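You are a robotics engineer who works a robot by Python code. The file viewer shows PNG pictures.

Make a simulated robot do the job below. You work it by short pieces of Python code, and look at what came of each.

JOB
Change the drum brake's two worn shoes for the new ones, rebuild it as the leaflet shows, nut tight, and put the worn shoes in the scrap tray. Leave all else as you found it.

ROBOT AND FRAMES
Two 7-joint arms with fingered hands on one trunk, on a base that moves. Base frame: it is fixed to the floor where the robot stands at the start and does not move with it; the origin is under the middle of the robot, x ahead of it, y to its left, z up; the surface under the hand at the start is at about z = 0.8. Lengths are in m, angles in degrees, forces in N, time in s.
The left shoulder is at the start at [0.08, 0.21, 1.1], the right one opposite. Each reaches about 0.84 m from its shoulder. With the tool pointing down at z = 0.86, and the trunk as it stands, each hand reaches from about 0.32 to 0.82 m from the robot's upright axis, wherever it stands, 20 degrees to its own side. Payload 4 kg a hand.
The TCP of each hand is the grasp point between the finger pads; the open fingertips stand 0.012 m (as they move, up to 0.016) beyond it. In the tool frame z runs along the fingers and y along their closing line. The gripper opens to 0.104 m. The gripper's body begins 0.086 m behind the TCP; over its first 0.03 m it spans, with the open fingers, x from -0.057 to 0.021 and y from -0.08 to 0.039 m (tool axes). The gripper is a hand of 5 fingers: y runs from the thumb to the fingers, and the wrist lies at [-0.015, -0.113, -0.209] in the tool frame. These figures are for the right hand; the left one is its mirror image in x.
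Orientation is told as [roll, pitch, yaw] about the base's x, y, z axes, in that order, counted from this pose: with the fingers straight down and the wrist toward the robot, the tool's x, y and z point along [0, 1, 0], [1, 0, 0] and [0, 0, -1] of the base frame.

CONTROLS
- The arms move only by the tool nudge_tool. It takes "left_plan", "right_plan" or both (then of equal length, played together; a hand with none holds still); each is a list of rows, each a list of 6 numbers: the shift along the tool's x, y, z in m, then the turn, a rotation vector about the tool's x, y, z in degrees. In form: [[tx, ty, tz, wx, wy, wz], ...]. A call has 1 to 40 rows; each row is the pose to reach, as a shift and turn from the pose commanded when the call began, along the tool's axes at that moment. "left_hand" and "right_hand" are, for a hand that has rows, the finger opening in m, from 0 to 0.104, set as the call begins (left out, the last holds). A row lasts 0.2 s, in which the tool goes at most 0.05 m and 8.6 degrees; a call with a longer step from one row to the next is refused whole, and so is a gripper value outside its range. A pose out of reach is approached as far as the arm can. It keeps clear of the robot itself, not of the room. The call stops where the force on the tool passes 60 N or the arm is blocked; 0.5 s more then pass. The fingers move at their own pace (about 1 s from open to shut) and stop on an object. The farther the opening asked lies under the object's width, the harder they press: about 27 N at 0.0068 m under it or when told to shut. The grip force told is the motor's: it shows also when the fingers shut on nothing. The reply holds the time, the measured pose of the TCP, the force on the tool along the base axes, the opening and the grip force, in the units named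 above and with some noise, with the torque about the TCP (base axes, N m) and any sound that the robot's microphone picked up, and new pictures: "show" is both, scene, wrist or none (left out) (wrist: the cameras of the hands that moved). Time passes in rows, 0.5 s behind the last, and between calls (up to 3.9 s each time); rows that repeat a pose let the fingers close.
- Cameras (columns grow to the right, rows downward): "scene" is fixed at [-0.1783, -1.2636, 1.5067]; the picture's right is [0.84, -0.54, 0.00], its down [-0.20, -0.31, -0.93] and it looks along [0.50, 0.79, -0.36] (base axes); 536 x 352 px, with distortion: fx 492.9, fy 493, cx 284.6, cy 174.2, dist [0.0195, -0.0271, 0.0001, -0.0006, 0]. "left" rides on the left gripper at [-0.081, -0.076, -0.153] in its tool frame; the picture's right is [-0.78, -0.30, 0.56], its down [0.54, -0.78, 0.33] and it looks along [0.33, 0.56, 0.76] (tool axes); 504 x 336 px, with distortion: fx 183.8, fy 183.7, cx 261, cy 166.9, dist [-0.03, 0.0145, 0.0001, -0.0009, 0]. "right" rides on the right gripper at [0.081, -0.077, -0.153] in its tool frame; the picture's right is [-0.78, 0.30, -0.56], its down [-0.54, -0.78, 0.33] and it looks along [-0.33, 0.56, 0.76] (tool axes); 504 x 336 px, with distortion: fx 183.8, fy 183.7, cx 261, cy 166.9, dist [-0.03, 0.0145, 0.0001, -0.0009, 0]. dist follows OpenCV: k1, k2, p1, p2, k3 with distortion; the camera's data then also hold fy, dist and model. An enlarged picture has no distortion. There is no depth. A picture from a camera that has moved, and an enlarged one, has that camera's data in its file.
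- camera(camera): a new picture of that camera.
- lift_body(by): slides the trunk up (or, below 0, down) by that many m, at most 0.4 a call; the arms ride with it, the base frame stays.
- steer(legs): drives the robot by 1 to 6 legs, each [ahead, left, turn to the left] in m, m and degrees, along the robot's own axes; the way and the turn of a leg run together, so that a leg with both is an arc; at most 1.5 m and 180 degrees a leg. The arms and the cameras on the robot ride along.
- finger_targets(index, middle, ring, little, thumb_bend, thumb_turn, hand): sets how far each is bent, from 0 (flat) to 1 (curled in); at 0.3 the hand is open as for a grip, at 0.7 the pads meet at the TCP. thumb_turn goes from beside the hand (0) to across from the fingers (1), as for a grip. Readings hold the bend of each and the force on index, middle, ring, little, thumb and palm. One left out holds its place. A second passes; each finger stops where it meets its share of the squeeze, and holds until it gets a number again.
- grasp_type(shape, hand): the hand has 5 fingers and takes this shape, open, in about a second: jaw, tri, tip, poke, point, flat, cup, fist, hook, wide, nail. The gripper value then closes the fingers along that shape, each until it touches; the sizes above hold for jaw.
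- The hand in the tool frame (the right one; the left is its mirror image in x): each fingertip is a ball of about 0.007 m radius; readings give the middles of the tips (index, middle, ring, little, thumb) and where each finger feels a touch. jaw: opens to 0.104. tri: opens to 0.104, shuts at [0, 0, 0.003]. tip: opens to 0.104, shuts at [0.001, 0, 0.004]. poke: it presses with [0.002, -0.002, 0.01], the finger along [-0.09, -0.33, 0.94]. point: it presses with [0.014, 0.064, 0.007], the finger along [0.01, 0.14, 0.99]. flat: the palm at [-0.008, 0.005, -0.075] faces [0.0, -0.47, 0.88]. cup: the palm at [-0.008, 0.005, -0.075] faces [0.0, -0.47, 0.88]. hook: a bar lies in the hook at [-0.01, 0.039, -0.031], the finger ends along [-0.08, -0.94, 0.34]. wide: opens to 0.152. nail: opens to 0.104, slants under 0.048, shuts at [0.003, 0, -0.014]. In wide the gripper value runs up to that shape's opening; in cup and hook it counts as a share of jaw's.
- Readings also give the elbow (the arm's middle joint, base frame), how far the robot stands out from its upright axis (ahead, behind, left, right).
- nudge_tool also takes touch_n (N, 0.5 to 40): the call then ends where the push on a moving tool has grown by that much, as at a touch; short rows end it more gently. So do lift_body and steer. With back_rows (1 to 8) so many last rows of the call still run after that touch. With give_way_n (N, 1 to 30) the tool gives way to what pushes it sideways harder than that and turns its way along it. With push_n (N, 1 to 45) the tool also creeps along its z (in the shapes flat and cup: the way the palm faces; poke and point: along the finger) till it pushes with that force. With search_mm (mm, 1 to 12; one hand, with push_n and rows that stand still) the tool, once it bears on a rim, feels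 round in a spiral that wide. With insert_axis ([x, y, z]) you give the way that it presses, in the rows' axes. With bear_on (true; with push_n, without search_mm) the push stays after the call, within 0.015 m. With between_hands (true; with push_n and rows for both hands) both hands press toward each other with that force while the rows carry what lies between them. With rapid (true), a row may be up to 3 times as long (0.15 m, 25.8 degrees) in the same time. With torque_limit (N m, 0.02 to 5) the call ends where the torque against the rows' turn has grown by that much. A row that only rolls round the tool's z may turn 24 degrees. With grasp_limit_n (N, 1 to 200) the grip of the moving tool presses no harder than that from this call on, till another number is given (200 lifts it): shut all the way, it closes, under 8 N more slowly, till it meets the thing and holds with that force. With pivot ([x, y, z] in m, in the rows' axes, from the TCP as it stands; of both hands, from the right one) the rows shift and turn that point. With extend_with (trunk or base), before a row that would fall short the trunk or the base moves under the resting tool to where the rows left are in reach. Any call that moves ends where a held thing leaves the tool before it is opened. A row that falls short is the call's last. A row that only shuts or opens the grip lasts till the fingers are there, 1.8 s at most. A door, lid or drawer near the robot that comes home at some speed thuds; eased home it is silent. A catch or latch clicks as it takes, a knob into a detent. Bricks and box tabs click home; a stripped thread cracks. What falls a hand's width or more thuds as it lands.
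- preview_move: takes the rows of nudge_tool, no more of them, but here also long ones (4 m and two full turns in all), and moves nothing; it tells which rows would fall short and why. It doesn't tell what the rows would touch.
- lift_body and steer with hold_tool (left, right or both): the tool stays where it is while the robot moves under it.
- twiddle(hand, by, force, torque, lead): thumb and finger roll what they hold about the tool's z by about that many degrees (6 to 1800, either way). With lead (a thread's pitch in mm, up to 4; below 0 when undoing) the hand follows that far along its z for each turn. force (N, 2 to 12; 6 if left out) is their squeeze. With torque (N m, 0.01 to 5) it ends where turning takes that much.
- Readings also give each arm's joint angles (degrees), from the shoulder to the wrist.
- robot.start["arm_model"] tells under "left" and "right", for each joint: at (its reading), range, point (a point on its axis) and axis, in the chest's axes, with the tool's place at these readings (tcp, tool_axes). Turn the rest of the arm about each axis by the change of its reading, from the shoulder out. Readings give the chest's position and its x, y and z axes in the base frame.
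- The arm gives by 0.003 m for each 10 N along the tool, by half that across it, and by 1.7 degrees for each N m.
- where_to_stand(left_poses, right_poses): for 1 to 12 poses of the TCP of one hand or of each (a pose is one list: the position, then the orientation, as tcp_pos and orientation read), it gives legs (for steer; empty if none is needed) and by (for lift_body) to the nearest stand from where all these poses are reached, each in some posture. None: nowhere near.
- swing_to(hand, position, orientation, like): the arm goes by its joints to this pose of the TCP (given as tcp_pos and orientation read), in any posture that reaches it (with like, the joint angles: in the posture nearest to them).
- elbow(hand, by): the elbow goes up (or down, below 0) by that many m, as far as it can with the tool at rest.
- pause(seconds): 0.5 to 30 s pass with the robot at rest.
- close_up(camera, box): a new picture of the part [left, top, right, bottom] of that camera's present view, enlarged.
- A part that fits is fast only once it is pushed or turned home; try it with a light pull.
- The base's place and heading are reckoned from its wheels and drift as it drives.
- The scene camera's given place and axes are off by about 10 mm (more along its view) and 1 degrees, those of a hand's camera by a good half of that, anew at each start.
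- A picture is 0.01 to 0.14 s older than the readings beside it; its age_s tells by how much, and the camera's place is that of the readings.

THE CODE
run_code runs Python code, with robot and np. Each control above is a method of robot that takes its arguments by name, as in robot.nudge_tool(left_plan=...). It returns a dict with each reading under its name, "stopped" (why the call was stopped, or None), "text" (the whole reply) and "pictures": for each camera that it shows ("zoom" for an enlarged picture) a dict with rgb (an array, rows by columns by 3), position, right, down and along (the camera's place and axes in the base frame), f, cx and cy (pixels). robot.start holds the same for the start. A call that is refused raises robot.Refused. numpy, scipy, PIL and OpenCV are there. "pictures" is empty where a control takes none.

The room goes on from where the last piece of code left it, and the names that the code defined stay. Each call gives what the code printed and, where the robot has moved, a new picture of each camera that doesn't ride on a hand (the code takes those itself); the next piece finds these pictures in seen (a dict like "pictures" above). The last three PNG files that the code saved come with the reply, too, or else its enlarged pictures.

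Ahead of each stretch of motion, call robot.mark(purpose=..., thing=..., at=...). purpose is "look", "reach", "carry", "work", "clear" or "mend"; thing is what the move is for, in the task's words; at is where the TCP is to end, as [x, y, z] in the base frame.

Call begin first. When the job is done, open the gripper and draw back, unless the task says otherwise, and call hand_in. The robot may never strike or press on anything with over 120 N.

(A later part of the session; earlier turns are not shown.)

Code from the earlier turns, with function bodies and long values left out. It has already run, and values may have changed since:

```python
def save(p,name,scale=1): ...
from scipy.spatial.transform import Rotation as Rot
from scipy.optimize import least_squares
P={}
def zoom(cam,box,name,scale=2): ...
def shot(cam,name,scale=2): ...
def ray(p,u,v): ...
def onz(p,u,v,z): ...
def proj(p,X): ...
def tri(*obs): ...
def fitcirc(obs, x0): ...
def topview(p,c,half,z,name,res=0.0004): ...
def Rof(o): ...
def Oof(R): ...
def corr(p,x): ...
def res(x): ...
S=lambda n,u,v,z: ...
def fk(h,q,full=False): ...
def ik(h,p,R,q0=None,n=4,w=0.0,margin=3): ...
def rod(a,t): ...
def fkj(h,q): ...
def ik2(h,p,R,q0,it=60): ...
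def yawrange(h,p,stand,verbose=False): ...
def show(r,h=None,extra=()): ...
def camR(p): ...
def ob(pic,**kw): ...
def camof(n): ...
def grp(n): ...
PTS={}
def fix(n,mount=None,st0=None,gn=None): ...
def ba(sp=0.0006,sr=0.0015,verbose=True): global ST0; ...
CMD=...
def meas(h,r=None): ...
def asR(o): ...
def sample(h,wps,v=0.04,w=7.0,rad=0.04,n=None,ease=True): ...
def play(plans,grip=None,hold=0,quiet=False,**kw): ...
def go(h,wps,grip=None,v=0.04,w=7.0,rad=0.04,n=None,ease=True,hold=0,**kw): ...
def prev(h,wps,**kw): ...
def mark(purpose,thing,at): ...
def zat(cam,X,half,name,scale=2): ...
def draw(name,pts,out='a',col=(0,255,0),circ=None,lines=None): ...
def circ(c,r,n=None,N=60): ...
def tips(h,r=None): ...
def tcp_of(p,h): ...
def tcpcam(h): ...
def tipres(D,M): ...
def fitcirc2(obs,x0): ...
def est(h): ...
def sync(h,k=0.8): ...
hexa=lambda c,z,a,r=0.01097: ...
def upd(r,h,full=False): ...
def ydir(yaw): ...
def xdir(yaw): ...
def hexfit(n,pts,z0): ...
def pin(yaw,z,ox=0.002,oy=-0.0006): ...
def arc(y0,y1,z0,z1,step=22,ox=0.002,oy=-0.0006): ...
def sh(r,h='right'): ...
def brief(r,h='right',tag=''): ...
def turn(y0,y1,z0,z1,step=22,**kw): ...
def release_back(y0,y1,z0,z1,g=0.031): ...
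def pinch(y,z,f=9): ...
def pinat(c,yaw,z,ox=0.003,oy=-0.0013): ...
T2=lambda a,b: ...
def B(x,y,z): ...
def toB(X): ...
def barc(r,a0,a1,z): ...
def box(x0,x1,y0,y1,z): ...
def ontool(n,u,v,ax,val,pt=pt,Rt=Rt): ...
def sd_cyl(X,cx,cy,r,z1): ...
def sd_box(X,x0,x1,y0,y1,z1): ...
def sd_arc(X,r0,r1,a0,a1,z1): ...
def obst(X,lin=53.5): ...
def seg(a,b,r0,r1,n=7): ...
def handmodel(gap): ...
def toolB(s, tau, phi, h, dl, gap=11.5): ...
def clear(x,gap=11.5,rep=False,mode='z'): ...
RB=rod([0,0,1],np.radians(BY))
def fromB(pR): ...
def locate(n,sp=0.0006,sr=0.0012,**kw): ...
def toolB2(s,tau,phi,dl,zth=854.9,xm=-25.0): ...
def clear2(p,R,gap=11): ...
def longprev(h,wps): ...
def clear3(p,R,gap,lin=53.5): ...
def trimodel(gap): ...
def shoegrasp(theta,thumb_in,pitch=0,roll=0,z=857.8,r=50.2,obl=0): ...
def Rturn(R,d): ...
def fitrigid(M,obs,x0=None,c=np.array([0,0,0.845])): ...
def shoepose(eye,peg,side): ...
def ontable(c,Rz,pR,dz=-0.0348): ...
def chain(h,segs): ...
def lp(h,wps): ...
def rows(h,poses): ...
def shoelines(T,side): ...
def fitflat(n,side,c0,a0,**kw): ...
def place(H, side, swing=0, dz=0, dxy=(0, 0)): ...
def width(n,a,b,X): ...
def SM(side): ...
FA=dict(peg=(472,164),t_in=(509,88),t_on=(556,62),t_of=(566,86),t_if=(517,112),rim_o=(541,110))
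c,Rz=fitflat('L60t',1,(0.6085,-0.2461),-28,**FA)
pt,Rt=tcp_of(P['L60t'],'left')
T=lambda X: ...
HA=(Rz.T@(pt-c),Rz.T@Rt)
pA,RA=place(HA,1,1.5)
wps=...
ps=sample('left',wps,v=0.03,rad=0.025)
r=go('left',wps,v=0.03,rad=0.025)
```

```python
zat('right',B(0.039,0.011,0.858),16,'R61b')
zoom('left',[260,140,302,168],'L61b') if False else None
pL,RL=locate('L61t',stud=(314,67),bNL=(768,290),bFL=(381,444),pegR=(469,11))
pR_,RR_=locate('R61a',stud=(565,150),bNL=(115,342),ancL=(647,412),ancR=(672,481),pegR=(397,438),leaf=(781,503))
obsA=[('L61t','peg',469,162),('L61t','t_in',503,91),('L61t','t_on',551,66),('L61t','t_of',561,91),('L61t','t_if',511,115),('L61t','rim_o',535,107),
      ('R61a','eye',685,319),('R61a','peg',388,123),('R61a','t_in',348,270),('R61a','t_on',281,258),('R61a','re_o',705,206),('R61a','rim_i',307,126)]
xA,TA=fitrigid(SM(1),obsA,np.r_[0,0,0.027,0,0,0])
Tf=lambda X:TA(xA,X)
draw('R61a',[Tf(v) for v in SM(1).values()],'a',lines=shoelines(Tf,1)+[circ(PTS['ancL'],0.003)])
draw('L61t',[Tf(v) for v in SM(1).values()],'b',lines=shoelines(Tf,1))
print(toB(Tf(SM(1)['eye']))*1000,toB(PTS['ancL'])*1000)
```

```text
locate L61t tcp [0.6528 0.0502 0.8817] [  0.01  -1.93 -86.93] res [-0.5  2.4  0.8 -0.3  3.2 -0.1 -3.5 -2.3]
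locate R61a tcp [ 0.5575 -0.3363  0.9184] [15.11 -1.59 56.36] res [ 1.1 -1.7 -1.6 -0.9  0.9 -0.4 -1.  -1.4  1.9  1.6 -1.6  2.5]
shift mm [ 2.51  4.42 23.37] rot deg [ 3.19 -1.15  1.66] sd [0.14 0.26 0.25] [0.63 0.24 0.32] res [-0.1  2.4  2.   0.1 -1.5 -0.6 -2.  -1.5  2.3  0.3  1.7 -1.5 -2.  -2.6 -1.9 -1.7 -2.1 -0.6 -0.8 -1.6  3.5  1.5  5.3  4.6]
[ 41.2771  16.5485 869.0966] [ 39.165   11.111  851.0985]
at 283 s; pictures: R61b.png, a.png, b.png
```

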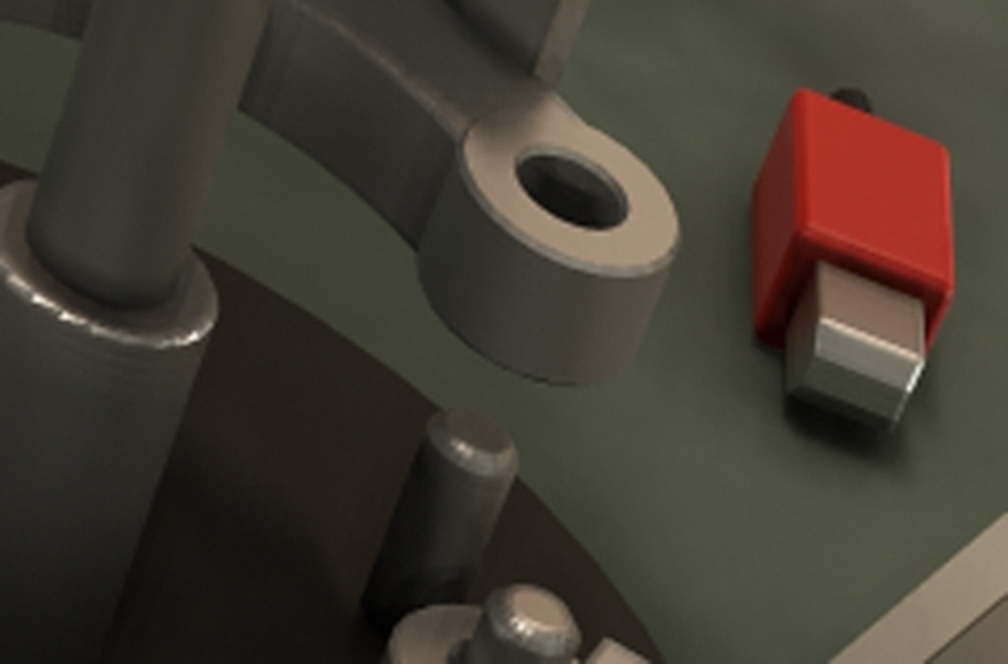

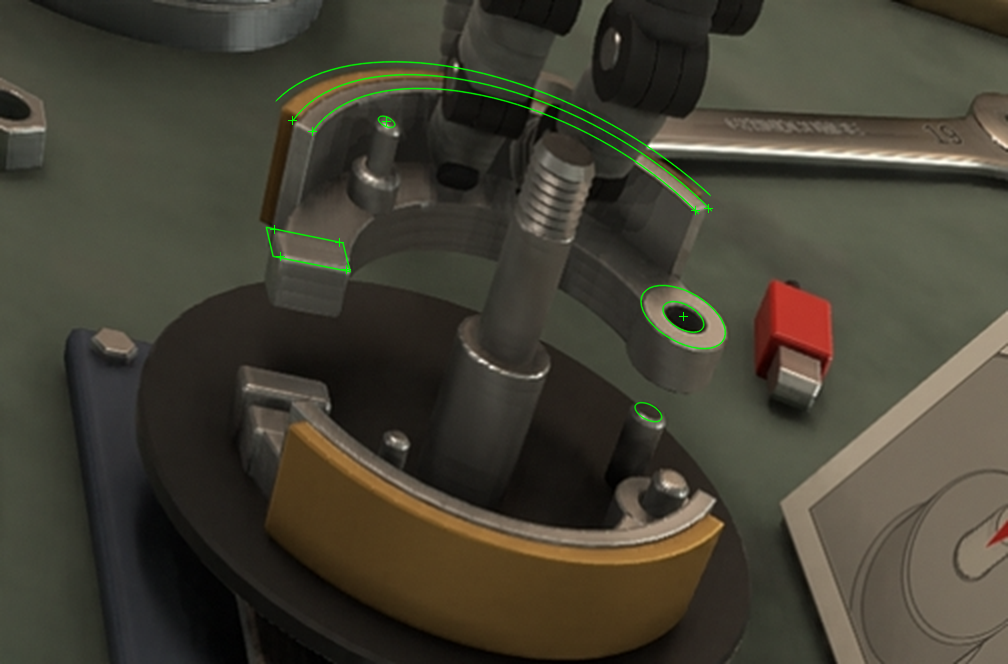

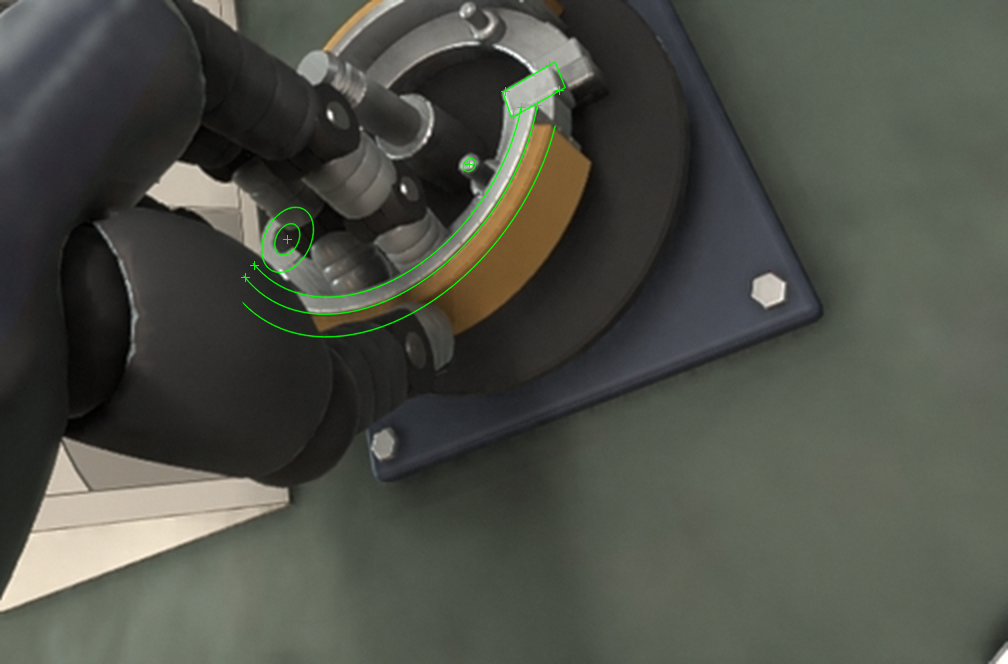

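```python
zat('left',Tf(SM(1)['eye'])*0.5+Tf(SM(1)['peg'])*0.5,42,'L61c')
zat('left',Tf(SM(1)['eye']),16,'L61d')
zat('right',Tf(np.array([-0.033,0.018,0.85])),16,'R61c')
```

```text
at 283 s; pictures: L61c.png, L61d.png, R61c.png
```

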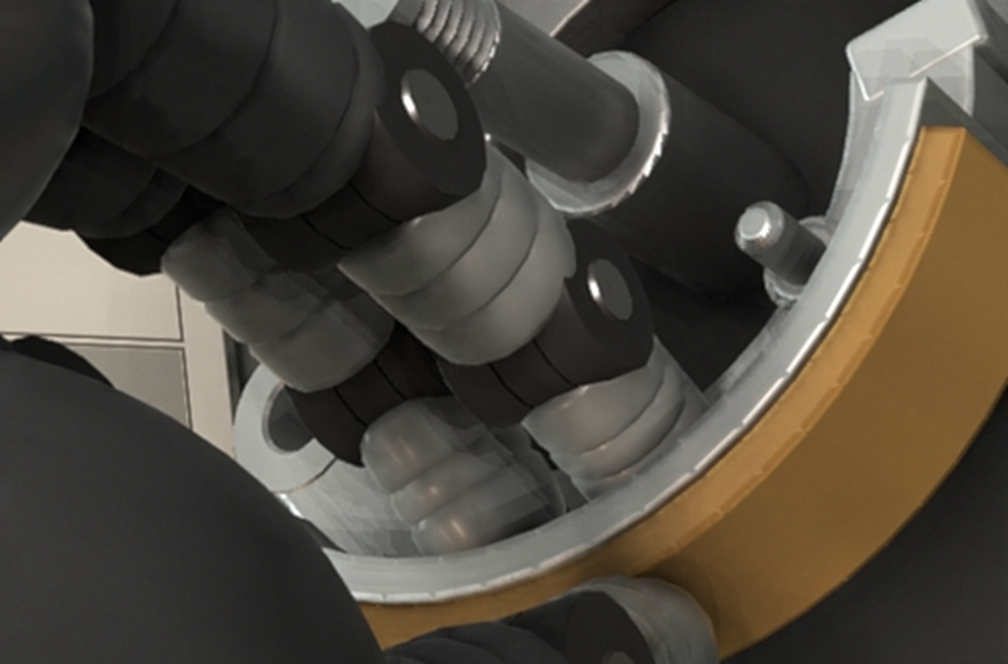

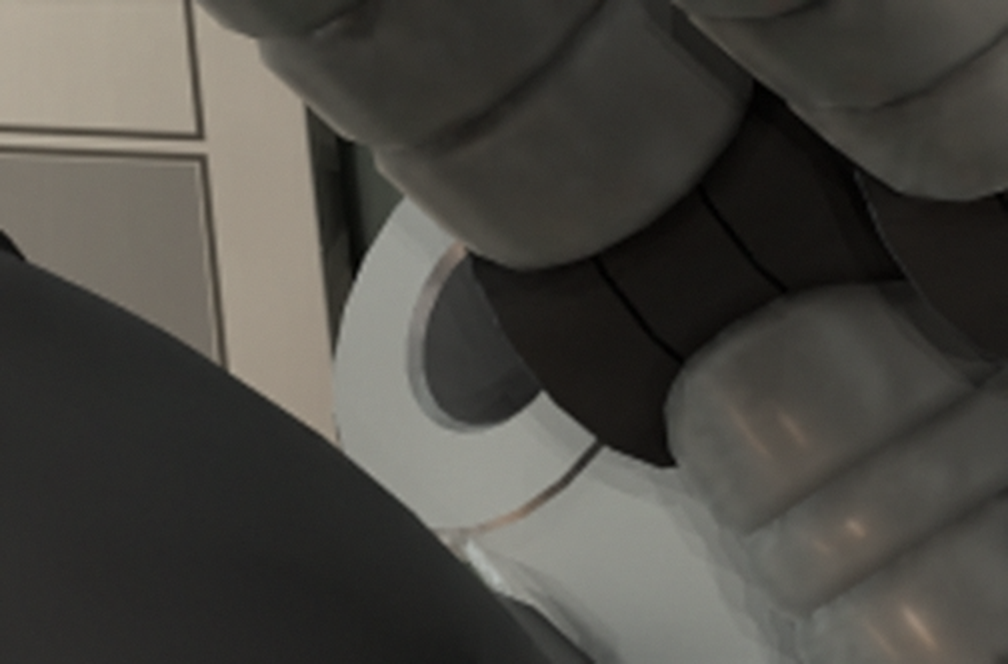

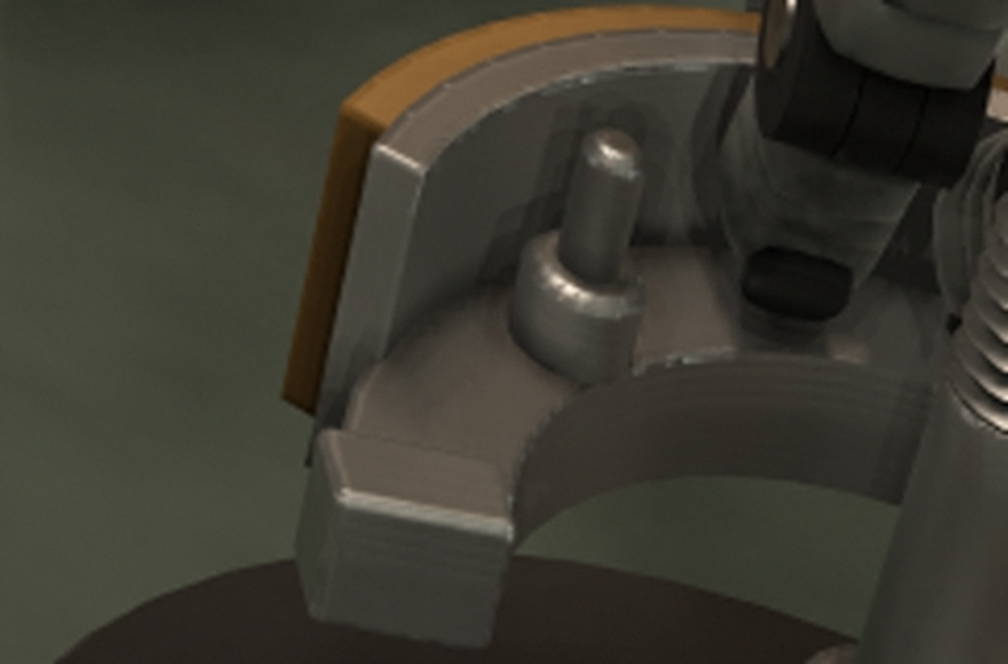

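```python
print([grp(n) for n in ('L61t','L61c','L61d','R61a','R61b','R61c')])
bl=[(463,243),(430,280),(411,320),(407,365),(418,405),(440,426),(470,433),(505,422),(538,393)]
br=[(514,170),(530,148),(560,143),(600,158),(627,190),(630,212),(612,229),(585,231),(545,215),(522,192)]
e0=Tf(SM(1)['eye'])
print(fitcirc2([('L61d',bl),('R61b',br)],np.r_[e0,0.0048]))
pg,e=tri((fix('L61c'),757,224),(fix('R61c'),611,143)); print('peg',toB(pg)*1000,e)
ti,e=tri((fix('L61c'),846,46),(fix('R61c'),513,525)); print('t_in',toB(ti)*1000,e)
tf_,e=tri((fix('L61c'),866,99),(fix('R61c'),497,462)); print('t_if',toB(tf_)*1000,e)
to_,e=tri((fix('L61c'),985,36),(fix('R61c'),325,430)); print('t_of',toB(to_)*1000,e)
ro,e=tri((fix('L61c'),928,78),(fix('R61c'),377,146)); print('rim_o',toB(ro)*1000,e)
print('ancL in R61b',proj(fix('R61b'),PTS['ancL']),'ancR',proj(fix('R61b'),PTS['ancR']))
```

```text
[('L', np.float64(0.5676), np.float64(0.1273), np.float64(1.0317)), ('L', np.float64(0.5676), np.float64(0.1273), np.float64(1.0317)), ('L', np.float64(0.5676), np.float64(0.1273), np.float64(1.0317)), ('R', np.float64(0.4807), np.float64(-0.3829), np.float64(1.0839)), ('R', np.float64(0.4807), np.float64(-0.3829), np.float64(1.0839)), ('R', np.float64(0.4807), np.float64(-0.3829), np.float64(1.0839))]
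(array([0.6907, 0.011 , 0.8693, 0.0051]), np.float64(0.001186894827434717))
peg [-23.6369  31.4666 883.2401] [0.0001, 0.0001]
t_in [-30.8268   8.1362 867.2693] [0.0, 0.0]
t_if [-31.1433  15.0031 867.6827] [0.0001, 0.0001]
t_of [-44.0632  14.8232 867.0882] [0.0002, 0.0002]
rim_o [-42.0624  25.5046 881.7203] [0.0002, 0.0002]
ancL in R61b [[473.9263 431.8087]] ancR [[534.2207 609.452 ]]
at 283 s; pictures: none, as the robot has not moved
```

```python
def circ1(n,pts,z,tilt=(0,0)):
    p=fix(n); nrm=Rot.from_rotvec([tilt[0],tilt[1],0],degrees=True).apply([0,0,1]); nrm=RB@nrm
    c0=np.r_[e0[:2],z]
    q=[]
    for u,v in pts:
        o,d=ray(p,u,v); q.append(o+d*((c0-o)@nrm)/(d@nrm))
    q=np.array(q)
    s=least_squares(lambda x:np.linalg.norm(q-(np.r_[x[:2],z]),axis=1)-x[2],np.r_[q[:,:2].mean(0),0.005],x_scale=0.001)
    print(n,z,(toB(np.r_[s.x[:2],z])*1000).round(2),'r',round(s.x[2]*1000,2),(s.fun*1000).round(2))
    return s.x
for z in (0.868,0.869,0.870):
    circ1('L61d',bl,z,(3,-1)); circ1('R61b',br,z,(3,-1))
```

```text
L61d 0.868 [ 42.8   15.21 868.  ] r 4.71 [-0.06  0.02  0.1  -0.01 -0.03 -0.05 -0.    0.04  0.01]
R61b 0.868 [ 42.65  18.05 868.  ] r 5.16 [-0.16 -0.45  0.1   0.48 -0.02 -0.26 -0.26  0.09  0.35  0.13]
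L61d 0.869 [ 41.99  15.89 869.  ] r 4.68 [-0.06  0.02  0.1  -0.01 -0.03 -0.05 -0.    0.04  0.01]
R61b 0.869 [ 41.86  16.37 869.  ] r 5.14 [-0.16 -0.44  0.1   0.48 -0.02 -0.26 -0.26  0.09  0.34  0.13]
L61d 0.87 [ 41.17  16.57 870.  ] r 4.65 [-0.06  0.02  0.09 -0.01 -0.03 -0.05 -0.    0.04  0.01]
R61b 0.87 [ 41.06  14.69 870.  ] r 5.12 [-0.16 -0.44  0.1   0.48 -0.02 -0.26 -0.26  0.09  0.34  0.12]
at 283 s; pictures: none, as the robot has not moved
```

```python
def kabsch(Mp,Q,w=None):
    Mp=np.array(Mp); Q=np.array(Q); w=np.ones(len(Mp)) if w is None else np.array(w,float)
    cm=(Mp*w[:,None]).sum(0)/w.sum(); cq=(Q*w[:,None]).sum(0)/w.sum()
    R=Rot.align_vectors(Q-cq,Mp-cm,weights=w)[0].as_matrix(); return R,cq-R@cm
M=SM(1); eyeB=np.array([41.8,16.03,869.2])/1000
Rk,tk=kabsch([M[k] for k in('eye','peg','t_in','t_if','t_of','rim_o')],[eyeB]+[toB(x) for x in(pg,ti,tf_,to_,ro)],[3,3,1,1,1,1])
print('rot',Rot.from_matrix(Rk).as_rotvec(degrees=True),'eye',(Rk@M['eye']+tk)*1000,'peg',(Rk@M['peg']+tk)*1000)
def moveshoe(pH,RH,eye_now,R_now,eye_to,rot_to):
    """hand pose that brings the eye (brake frame) to eye_to and the shoe to rotation rot_to (deg rotvec, brake frame)"""
    D=RB@Rot.from_rotvec(rot_to,degrees=True).as_matrix()@R_now.T@RB.T
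    return B(*eye_to)+D@(pH-B(*eye_now)),D@RH
CMD['left']=[pL.copy(),RL.copy()]
PINL=toB(PTS['ancL'])
rot_to=[0.8,0.8,-1.2]
# the bore's mouth (9.8 mm under the top face) over the pin
off=Rot.from_rotvec(rot_to,degrees=True).apply([0,0,0.0098])
eye_to=PINL+[0,0,0.0012]+off
p1,R1=moveshoe(pL,RL,eyeB,Rk,eye_to,rot_to); print(p1,Oof(R1),p1-pL)
print(clear3(toB(p1)*1000-[0,0,17.7],RB.T@R1,5))
mark('carry','new brake shoe (left)',p1)
r=go('left',[(p1+[0,0,0.003],R1),(p1,R1)],v=0.004,w=1.5,rad=0.003); sh(r,'left')
zoom('left',[215,140,345,280],'L62t')
zat('left',B(0.007,0.02,0.868),42,'L62c')
zat('right',B(0.039,0.011,0.855),16,'R62b')
zat('right',B(0,0.0,0.865),42,'R62a')
```

```text
rot [ 3.1926 -1.3705  1.6728] eye [ 41.5932  16.1048 869.2741] peg [-23.3331  31.4294 883.1591]
[0.6525 0.0476 0.8745] [ -2.3937  -4.1347 -89.6469] [-0.0002 -0.0026 -0.0072]
({'index-rim': -2.3, 'index-lin': 1.7, 'index-web': 1.7, 'middle-stud': 4.4, 'middle-rim': -3.9, 'middle-lin': 0.1, 'middle-web': 1.0, 'thumb-rim': 2.8, 'thumb-lin': -0.7}, array([  0.7,  62.2, 852.7]), array([  2. ,  39.3, 853.4]))
t 284.5 stopped: None
  left pos [0.6522, 0.047, 0.875] ori [-2.3, -4.3, -89.6] F [0.6, -0.3, -0.1] M [0.0, -0.03, -0.03] gap 0.0048 grip 19.3 ff [8.6, 7.9, 0.0, 0.1, 17.1, 0.0]
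  + left_touch [[-0.0074, 0.0032, 0.0039], [0.009, 0.0056, 0.003], None, None, [0.0012, -0.0053, 0.0028]]
  + right_touch [[0.0006, 0.0064, 0.0057], None, None, None, [0.0002, -0.0051, 0.0041]]
  + left joints allow a turn about the tool's z of [140.0, -200.0]
    meas-cmd mm [-0.3 -0.6  0.5] deg [-0.16 -0.09  0.05] q [21.8, 63.3, -65.8, 88.0, 84.7, -76.7, -32.3] chest z 1.1049
    tips [-0.0077, 0.0065, 0.0035] [0.0018, -0.0103, 0.0014] touch [[-0.0074, 0.0032, 0.0039], [0.009, 0.0056, 0.003], None, None, [0.0012, -0.0053, 0.0028]] meanF None
at 285 s; pictures: scene, L62c.png, R62b.png, R62a.png
```

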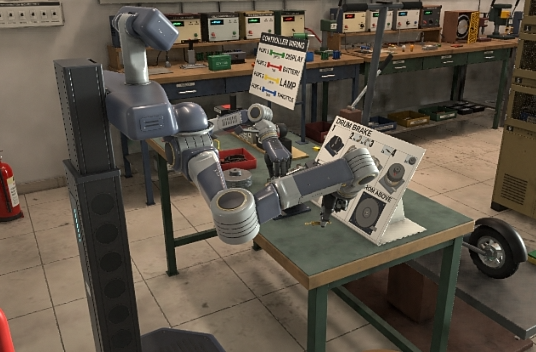

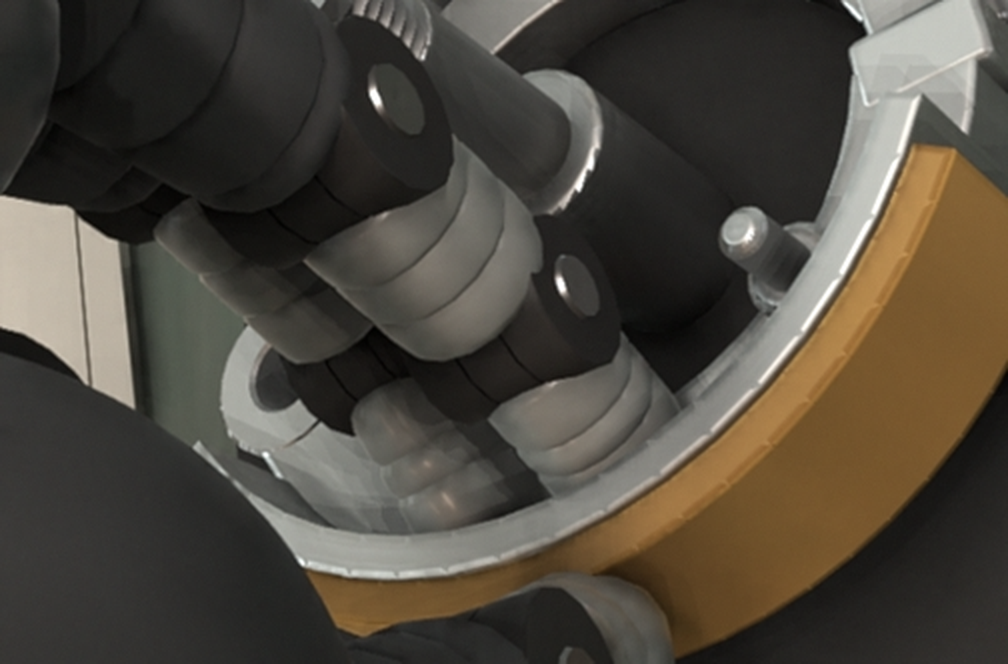

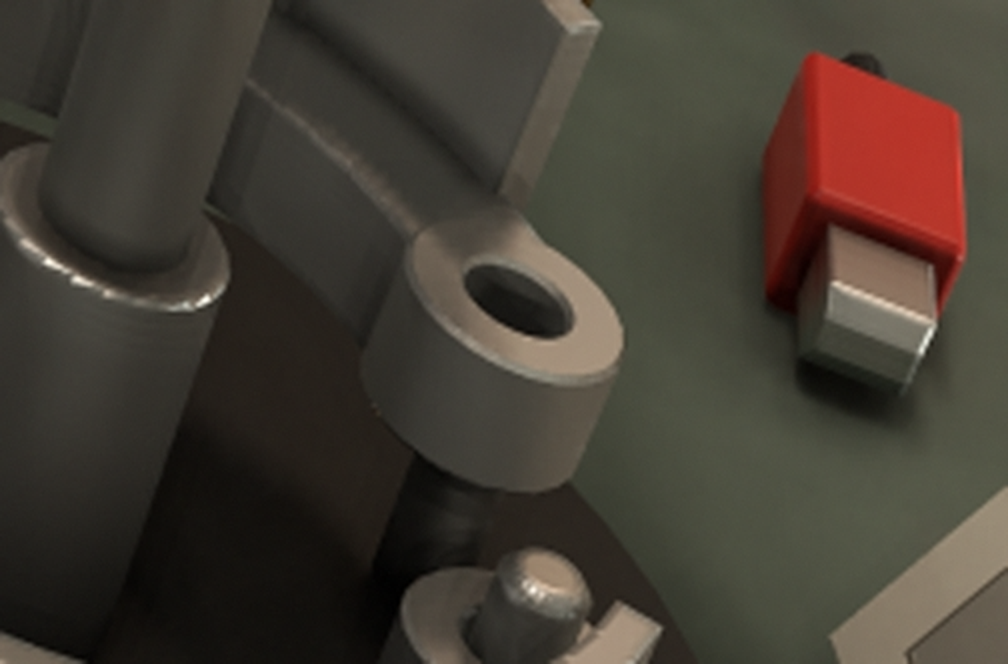

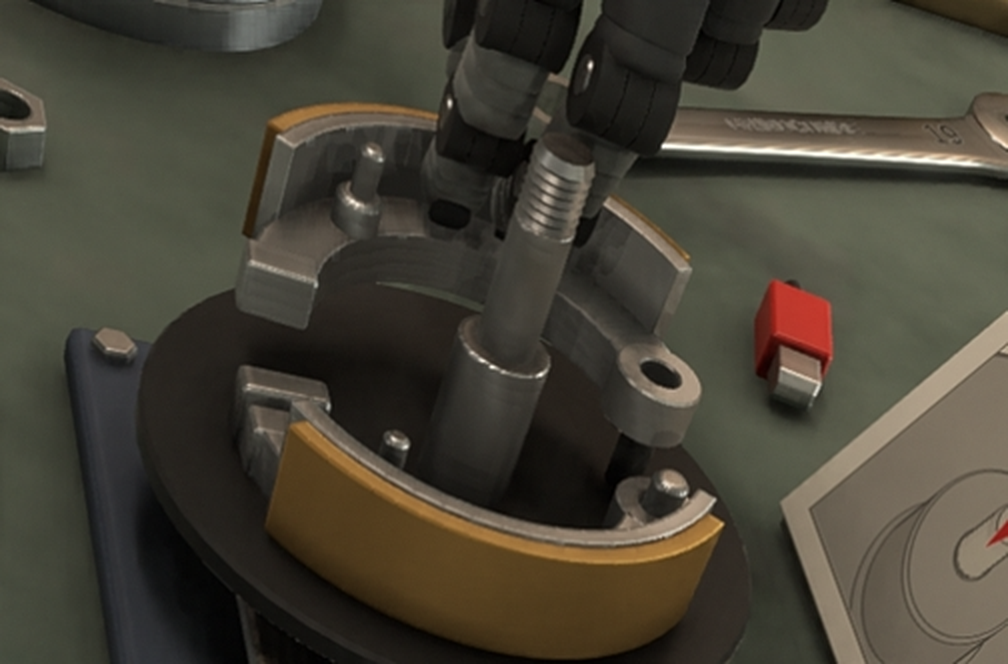

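```python
zat('left',B(0.039,0.011,0.862),16,'L62d')
zat('right',B(-0.033,0.02,0.868),16,'R62c')
print([grp(n) for n in ('L62t','L62c','L62d','R62a','R62b','R62c')])
from IPython.display import display
```

```text
[('L', np.float64(0.5789), np.float64(0.1333), np.float64(1.0258)), ('L', np.float64(0.5789), np.float64(0.1333), np.float64(1.0258)), ('L', np.float64(0.5789), np.float64(0.1333), np.float64(1.0258)), ('R', np.float64(0.4806), np.float64(-0.383), np.float64(1.0838)), ('R', np.float64(0.4806), np.float64(-0.383), np.float64(1.0838)), ('R', np.float64(0.4806), np.float64(-0.383), np.float64(1.0838))]
Traceback (most recent call last):
  File "code117", line 4, in <module>
    from IPython.display import display
ModuleNotFoundError: No module named 'IPython'
at 285 s; pictures: L62d.png, R62c.png
```

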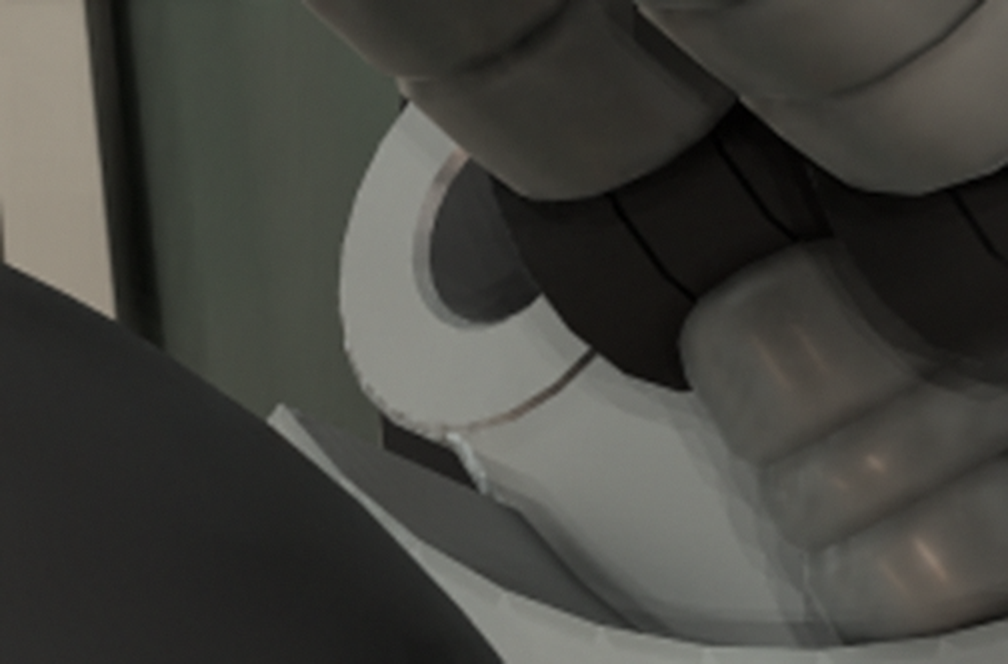

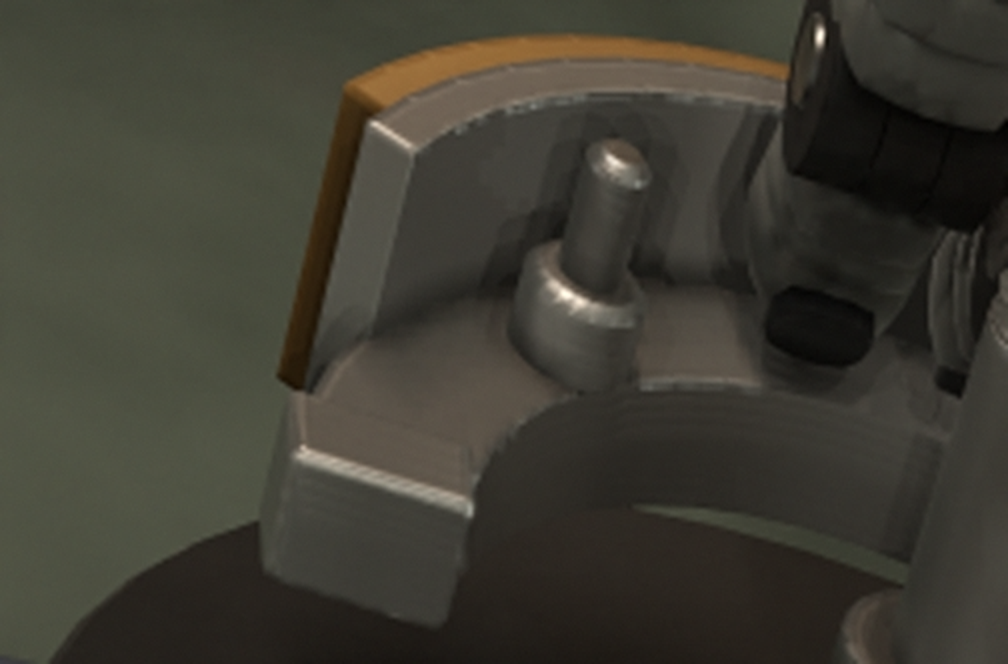

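View L62t.png

```text
The path L62t.png is not an absolute path, it should start with `/`. Maybe you meant /L62t.png?
```

```python
import os; print(os.getcwd())
save(P['L62t'],'a.png',2)
pR_,RR_=locate('R62a',stud=(565,150),bNL=(115,342),ancR=(672,481),pegR=(397,438),leaf=(781,503))
```

```text
/workdir/runs/start0
locate R62a tcp [ 0.5574 -0.3363  0.9183] [15.12 -1.6  56.35] res [ 1.3 -1.8 -1.5 -0.9 -0.8 -1.5  2.2  1.5 -1.5  2.4]
at 285 s; pictures: a.png
```

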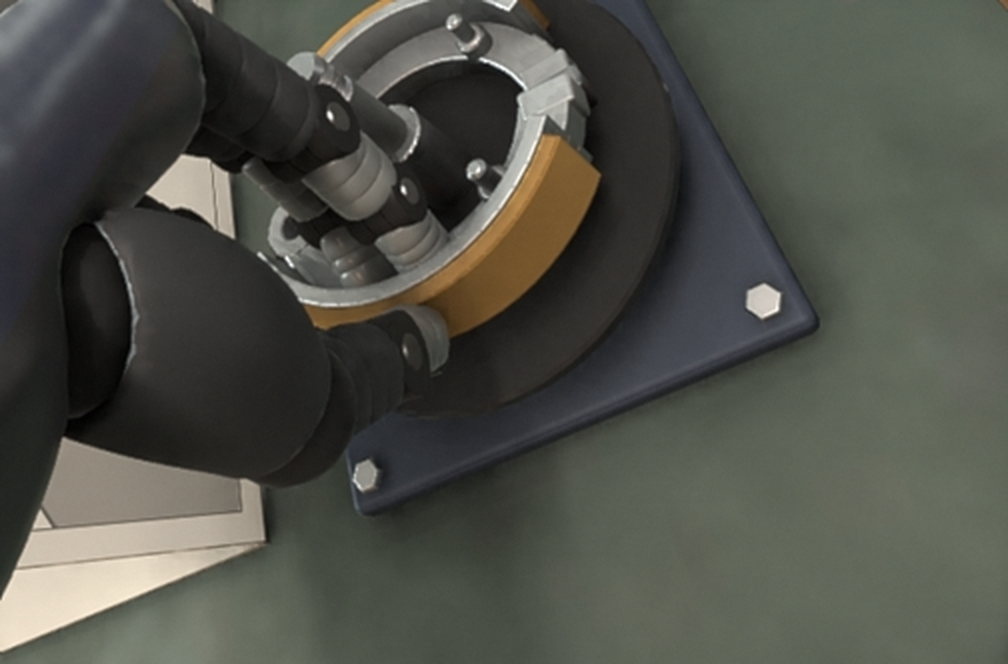

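```python
pL,RL=locate('L62t',stud=(305,67),bNL=(763,301),bFL=(364,475),pegR=(454,21))
bl=[(460,148),(432,185),(416,225),(414,265),(424,302),(447,323),(475,329),(510,319),(541,297)]
e0=B(0.039,0.011,0.862)
for z in (0.861,0.862,0.863):
    circ1('L62d',bl,z,(1,1)); print('  R',toB(onz(fix('R62b'),519,299.5,z))*1000)
pg,e=tri((fix('L62c'),737,230),(fix('R62c'),619,152)); print('peg',toB(pg)*1000,e)
ti,e=tri((fix('L62c'),849,47),(fix('R62c'),473,505)); print('t_in',toB(ti)*1000,e)
tf_,e=tri((fix('L62c'),866,105),(fix('R62c'),470,445)); print('t_if',toB(tf_)*1000,e)
to_,e=tri((fix('L62c'),993,48),(fix('R62c'),296,393)); print('t_of',toB(to_)*1000,e)
ro,e=tri((fix('L62c'),922,95),(fix('R62c'),368,119)); print('rim_o',toB(ro)*1000,e)
ri,e=tri((fix('L62d'),282,405),(fix('R62b'),576,33)); print('re_i',toB(ri)*1000,e)
```

```text
locate L62t tcp [0.6534 0.0468 0.8752] [ -2.5   -4.24 -89.51] res [-3.5  3.5  1.9 -0.8  3.9 -1.5 -0.5 -0.8]
L62d 0.861 [ 38.04   6.25 861.  ] r 4.84 [-0.05  0.01  0.06 -0.02  0.02 -0.03 -0.02 -0.02  0.04]
  R [ 37.4213   8.2228 861.    ]
L62d 0.862 [ 37.31   7.03 862.  ] r 4.81 [-0.05  0.01  0.06 -0.02  0.02 -0.03 -0.02 -0.02  0.04]
  R [ 36.5926   6.4577 862.    ]
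L62d 0.863 [ 36.59   7.81 863.  ] r 4.78 [-0.05  0.01  0.06 -0.02  0.02 -0.03 -0.02 -0.02  0.04]
  R [ 35.7639   4.6926 863.    ]
peg [-24.7358  31.233  878.3696] [0.0004, 0.0004]
t_in [-35.7882   8.3823 863.2435] [0.0003, 0.0003]
t_if [-35.1773  15.5242 863.4627] [0.0001, 0.0001]
t_of [-48.2532  16.8851 863.4111] [0.0002, 0.0002]
rim_o [-44.1951  27.8082 877.7791] [0.0002, 0.0002]
re_i [ 39.2025  19.9551 875.6956] [0.0001, 0.0001]
at 285 s; pictures: none, as the robot has not moved
```

```python
eyeB=np.array([36.95,6.9,861.8])/1000
Rk,tk=kabsch([M[k] for k in('eye','peg','t_in','t_if','t_of','rim_o','re_i')],[eyeB]+[toB(x) for x in(pg,ti,tf_,to_,ro,ri)],[3,3,1,1,1,1,1])
print('rot',Rot.from_matrix(Rk).as_rotvec(degrees=True),'eye',(Rk@M['eye']+tk)*1000,'peg',(Rk@M['peg']+tk)*1000)
CMD['left']=[pL.copy(),RL.copy()]
rv=Rot.from_matrix(Rk).as_rotvec(degrees=True)
print(clear3(toB(pL)*1000,RB.T@RL,5))
```

```text
rot [ 1.1222  1.2749 -5.8103] eye [ 36.9945   7.1169 861.7722] peg [-24.6268  31.1955 878.0846]
({}, array([  1.6,  61.4, 871.1]), array([  2.9,  38.5, 871.8]))
at 285 s; pictures: none, as the robot has not moved
```

```python
off=Rk@np.array([0,0,0.0098])
d=RB@np.r_[(PINL+off-eyeB)[:2],0]; print(d)
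mark('work','new brake shoe (left) onto its anchor pin',pL+d-[0,0,0.019])
ps=[(pL+d*0.5+[0,0,0.0002],RL),(pL+d+[0,0,0.0002],RL),(pL+d,RL),(pL+d-[0,0,0.001],RL),(pL+d-[0,0,0.002],RL),(pL+d-[0,0,0.003],RL)]
r=play({'left':ps},hold=0); sh(r,'left')
zoom('left',[215,140,345,280],'L63t')
zat('left',B(0.039,0.011,0.86),16,'L63d')
zat('right',B(0.039,0.011,0.855),16,'R63b')
```

```text
[0.0026 0.0039 0.    ]
t 286.0 stopped: None
  left pos [0.6554, 0.0504, 0.874] ori [-2.3, -4.3, -89.5] F [0.4, -0.7, -0.2] M [-0.01, -0.03, 0.06] gap 0.0049 grip 20.4 ff [9.3, 8.1, 0.0, 0.1, 17.5, 0.0]
  + left_touch [[-0.0072, 0.0023, 0.0042], [0.008, 0.0062, 0.0033], None, None, [0.0011, -0.0048, 0.0021]]
  + right_touch [[0.0007, 0.0037, 0.0058], None, None, None, [0.0014, -0.0042, 0.0056]]
  + left joints allow a turn about the tool's z of [140.0, -200.0]
    meas-cmd mm [-0.6 -0.2  1.8] deg [-0.06 -0.2   0.02] q [22.3, 62.9, -65.7, 87.7, 84.7, -76.8, -33.2] chest z 1.1049
    tips [-0.0077, 0.0065, 0.0035] [0.0009, -0.0106, 0.0016] touch [[-0.0072, 0.0023, 0.0042], [0.008, 0.0062, 0.0033], None, None, [0.0011, -0.0048, 0.0021]] meanF None
at 286 s; pictures: scene, L63t.png, L63d.png, R63b.png
```

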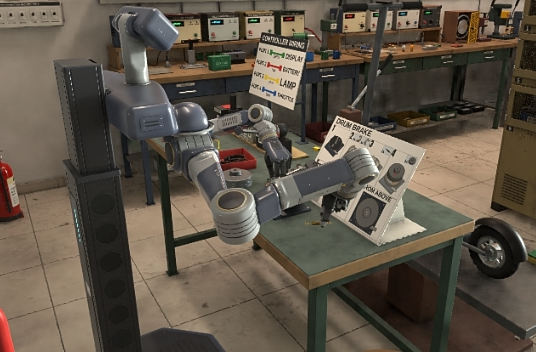

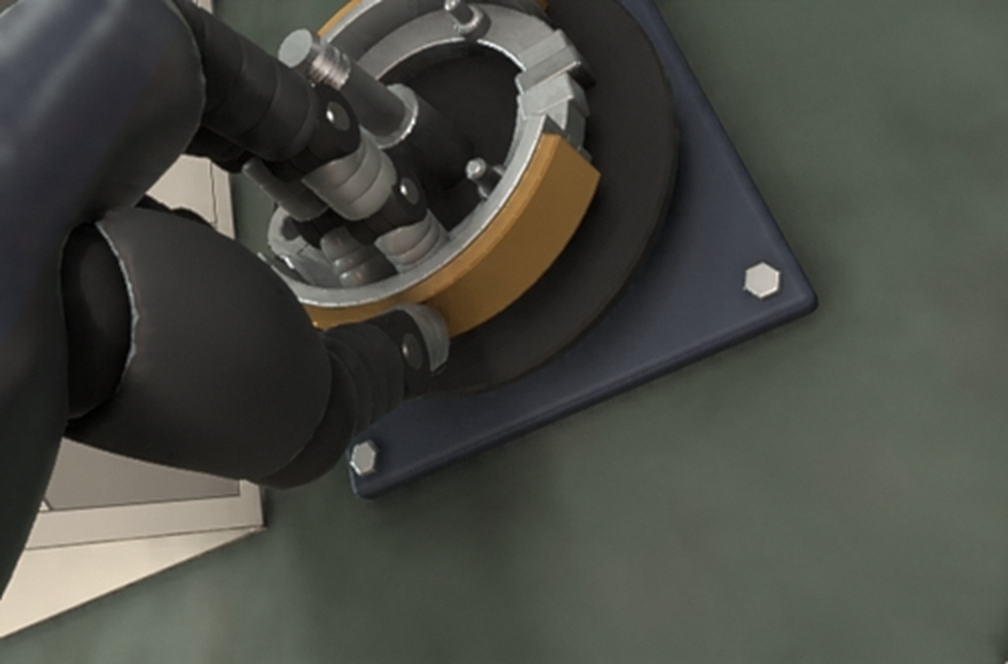

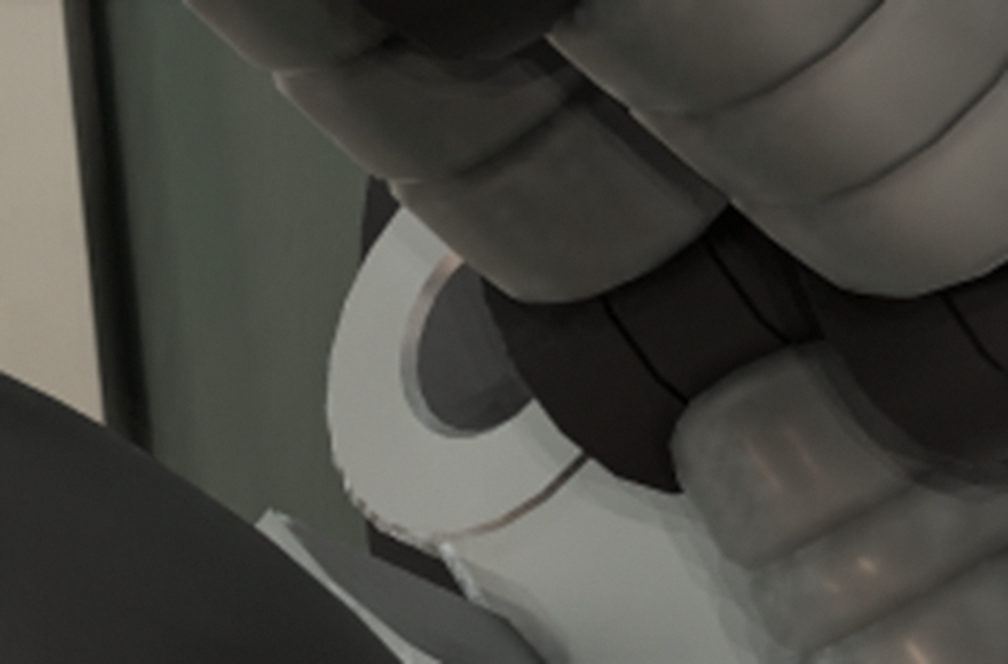

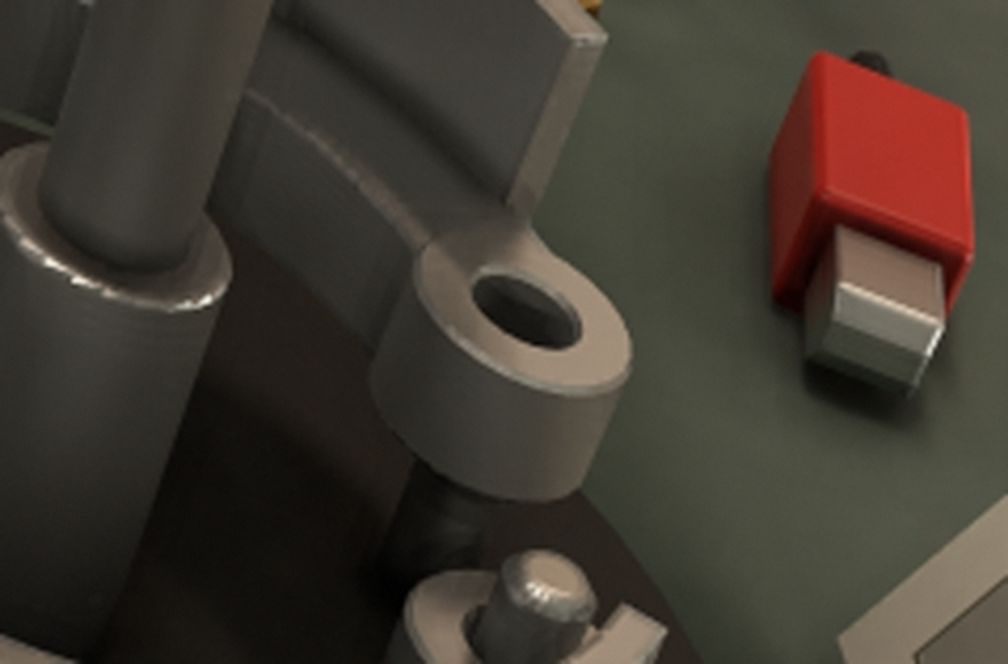

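```python
zat('right',B(0,0.0,0.865),42,'R63a')
pL,RL=locate('L63t',stud=(295,48),bNL=(762,281),bFL=(362,459),pegR=(452,4))
print(P['R62b']['position'],P['R63b']['position'])
```

```text
locate L63t tcp [0.6552 0.0501 0.8721] [ -2.29  -4.26 -89.5 ] res [ 0.8  2.2  0.1 -0.   2.8 -0.9 -2.3 -1.3]
[ 0.4806 -0.383   1.0838] [ 0.4807 -0.3831  1.0837]
at 286 s; pictures: R63a.png
```

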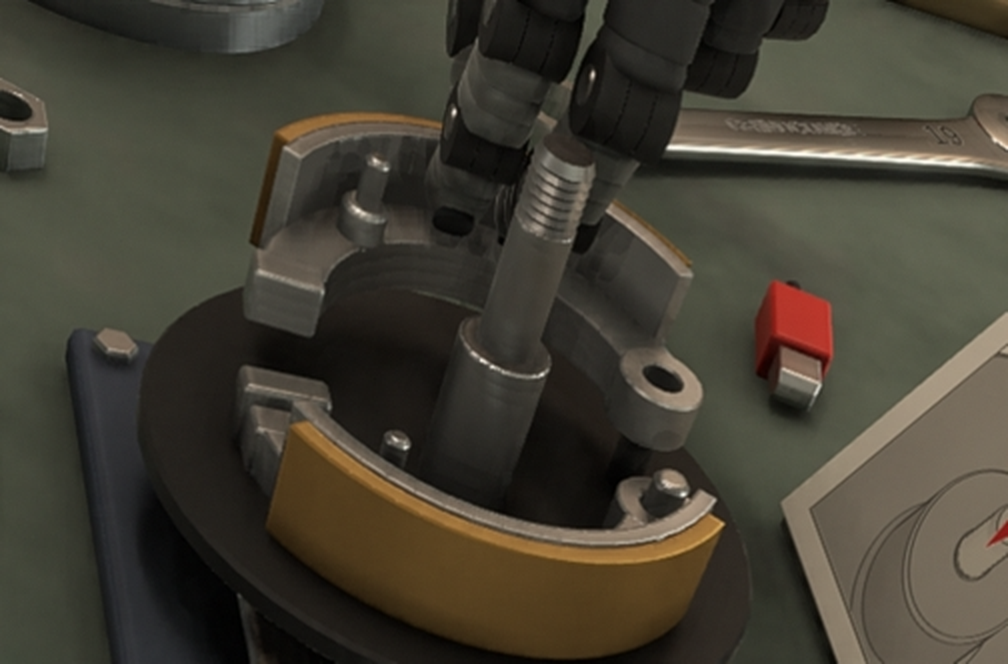

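```python
pR_,RR_=locate('R63a',stud=(565,150),bNL=(116,342),ancR=(672,481),pegR=(397,438),leaf=(781,503))
print('ancR in R63b',proj(fix('R63b'),PTS['ancR']),'R62b',proj(fix('R62b'),PTS['ancR']))
bl=[(452,250),(419,290),(403,335),(401,375),(412,412),(435,432),(462,438),(500,428),(533,400)]
for z in (0.858,0.859,0.860,0.861):
    circ1('L63d',bl,z,(1,1)); print('  R',toB(onz(fix('R63b'),527,311,z))*1000)
draw('R63b',[],'a',lines=[circ(PTS['ancL']-[0,0,dz],0.004) for dz in(0,0.008,0.0166)]+[circ(PTS['ancR']-[0,0,0.001],0.004)])
```

```text
locate R63a tcp [ 0.5576 -0.3365  0.9182] [15.12 -1.6  56.34] res [ 1.3 -1.7 -1.8 -0.7 -0.8 -1.6  2.4  1.3 -1.4  2.5]
ancR in R63b [[548.1108 574.8265]] R62b [[546.1436 573.9588]]
L63d 0.858 [ 39.91   9.78 858.  ] r 4.9 [-0.06  0.07  0.02 -0.02  0.01 -0.04 -0.02  0.05 -0.01]
  R [ 40.0457  11.9284 858.    ]
L63d 0.859 [ 39.17  10.56 859.  ] r 4.87 [-0.06  0.07  0.02 -0.02  0.01 -0.04 -0.02  0.05 -0.01]
  R [ 39.2169  10.1686 859.    ]
L63d 0.86 [ 38.44  11.34 860.  ] r 4.84 [-0.06  0.07  0.02 -0.02  0.01 -0.04 -0.02  0.05 -0.01]
  R [ 38.3881   8.4088 860.    ]
L63d 0.861 [ 37.71  12.13 861.  ] r 4.81 [-0.06  0.07  0.02 -0.02  0.01 -0.04 -0.02  0.05 -0.01]
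  R [ 37.5593   6.649  861.    ]
at 286 s; pictures: a.png
```

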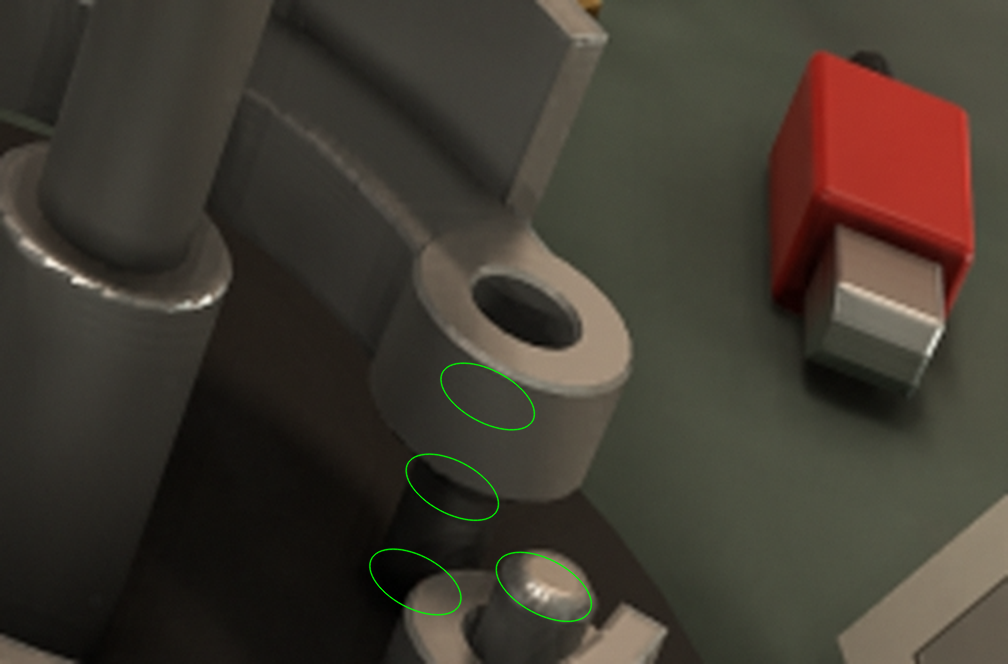

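```python
eyeB=np.array([39.3,10.5,858.8])/1000
CMD['left']=[pL.copy(),RL.copy()]
for rot in ([0,0,-3],[0,0,-1.5],[0,0,0]):
    p2,R2=moveshoe(pL,RL,eyeB,Rk,np.r_[PINL[:2]-[0,0.0002],0.8443],rot); print(p2,Oof(R2).round(1),toB(p2)*1000)
    for g in (5,13): print('   ',g,{k:v for k,v in clear3(toB(p2)*1000,RB.T@R2,g)[0].items() if 'stud' in k or 'spin' in k or 'peg' in k or 'collar' in k})
```

```text
[0.6526 0.0491 0.856 ] [ -1.1  -5.5 -86.8] [  1.5672  52.0438 855.9764]
    5 {}
    13 {}
[0.6515 0.0482 0.856 ] [ -1.1  -5.5 -85.3] [  0.5034  51.0455 855.9764]
    5 {}
    13 {}
[0.6504 0.0472 0.856 ] [ -1.1  -5.5 -83.8] [ -0.534   50.0197 855.9764]
    5 {}
    13 {}
at 286 s; pictures: none, as the robot has not moved
```

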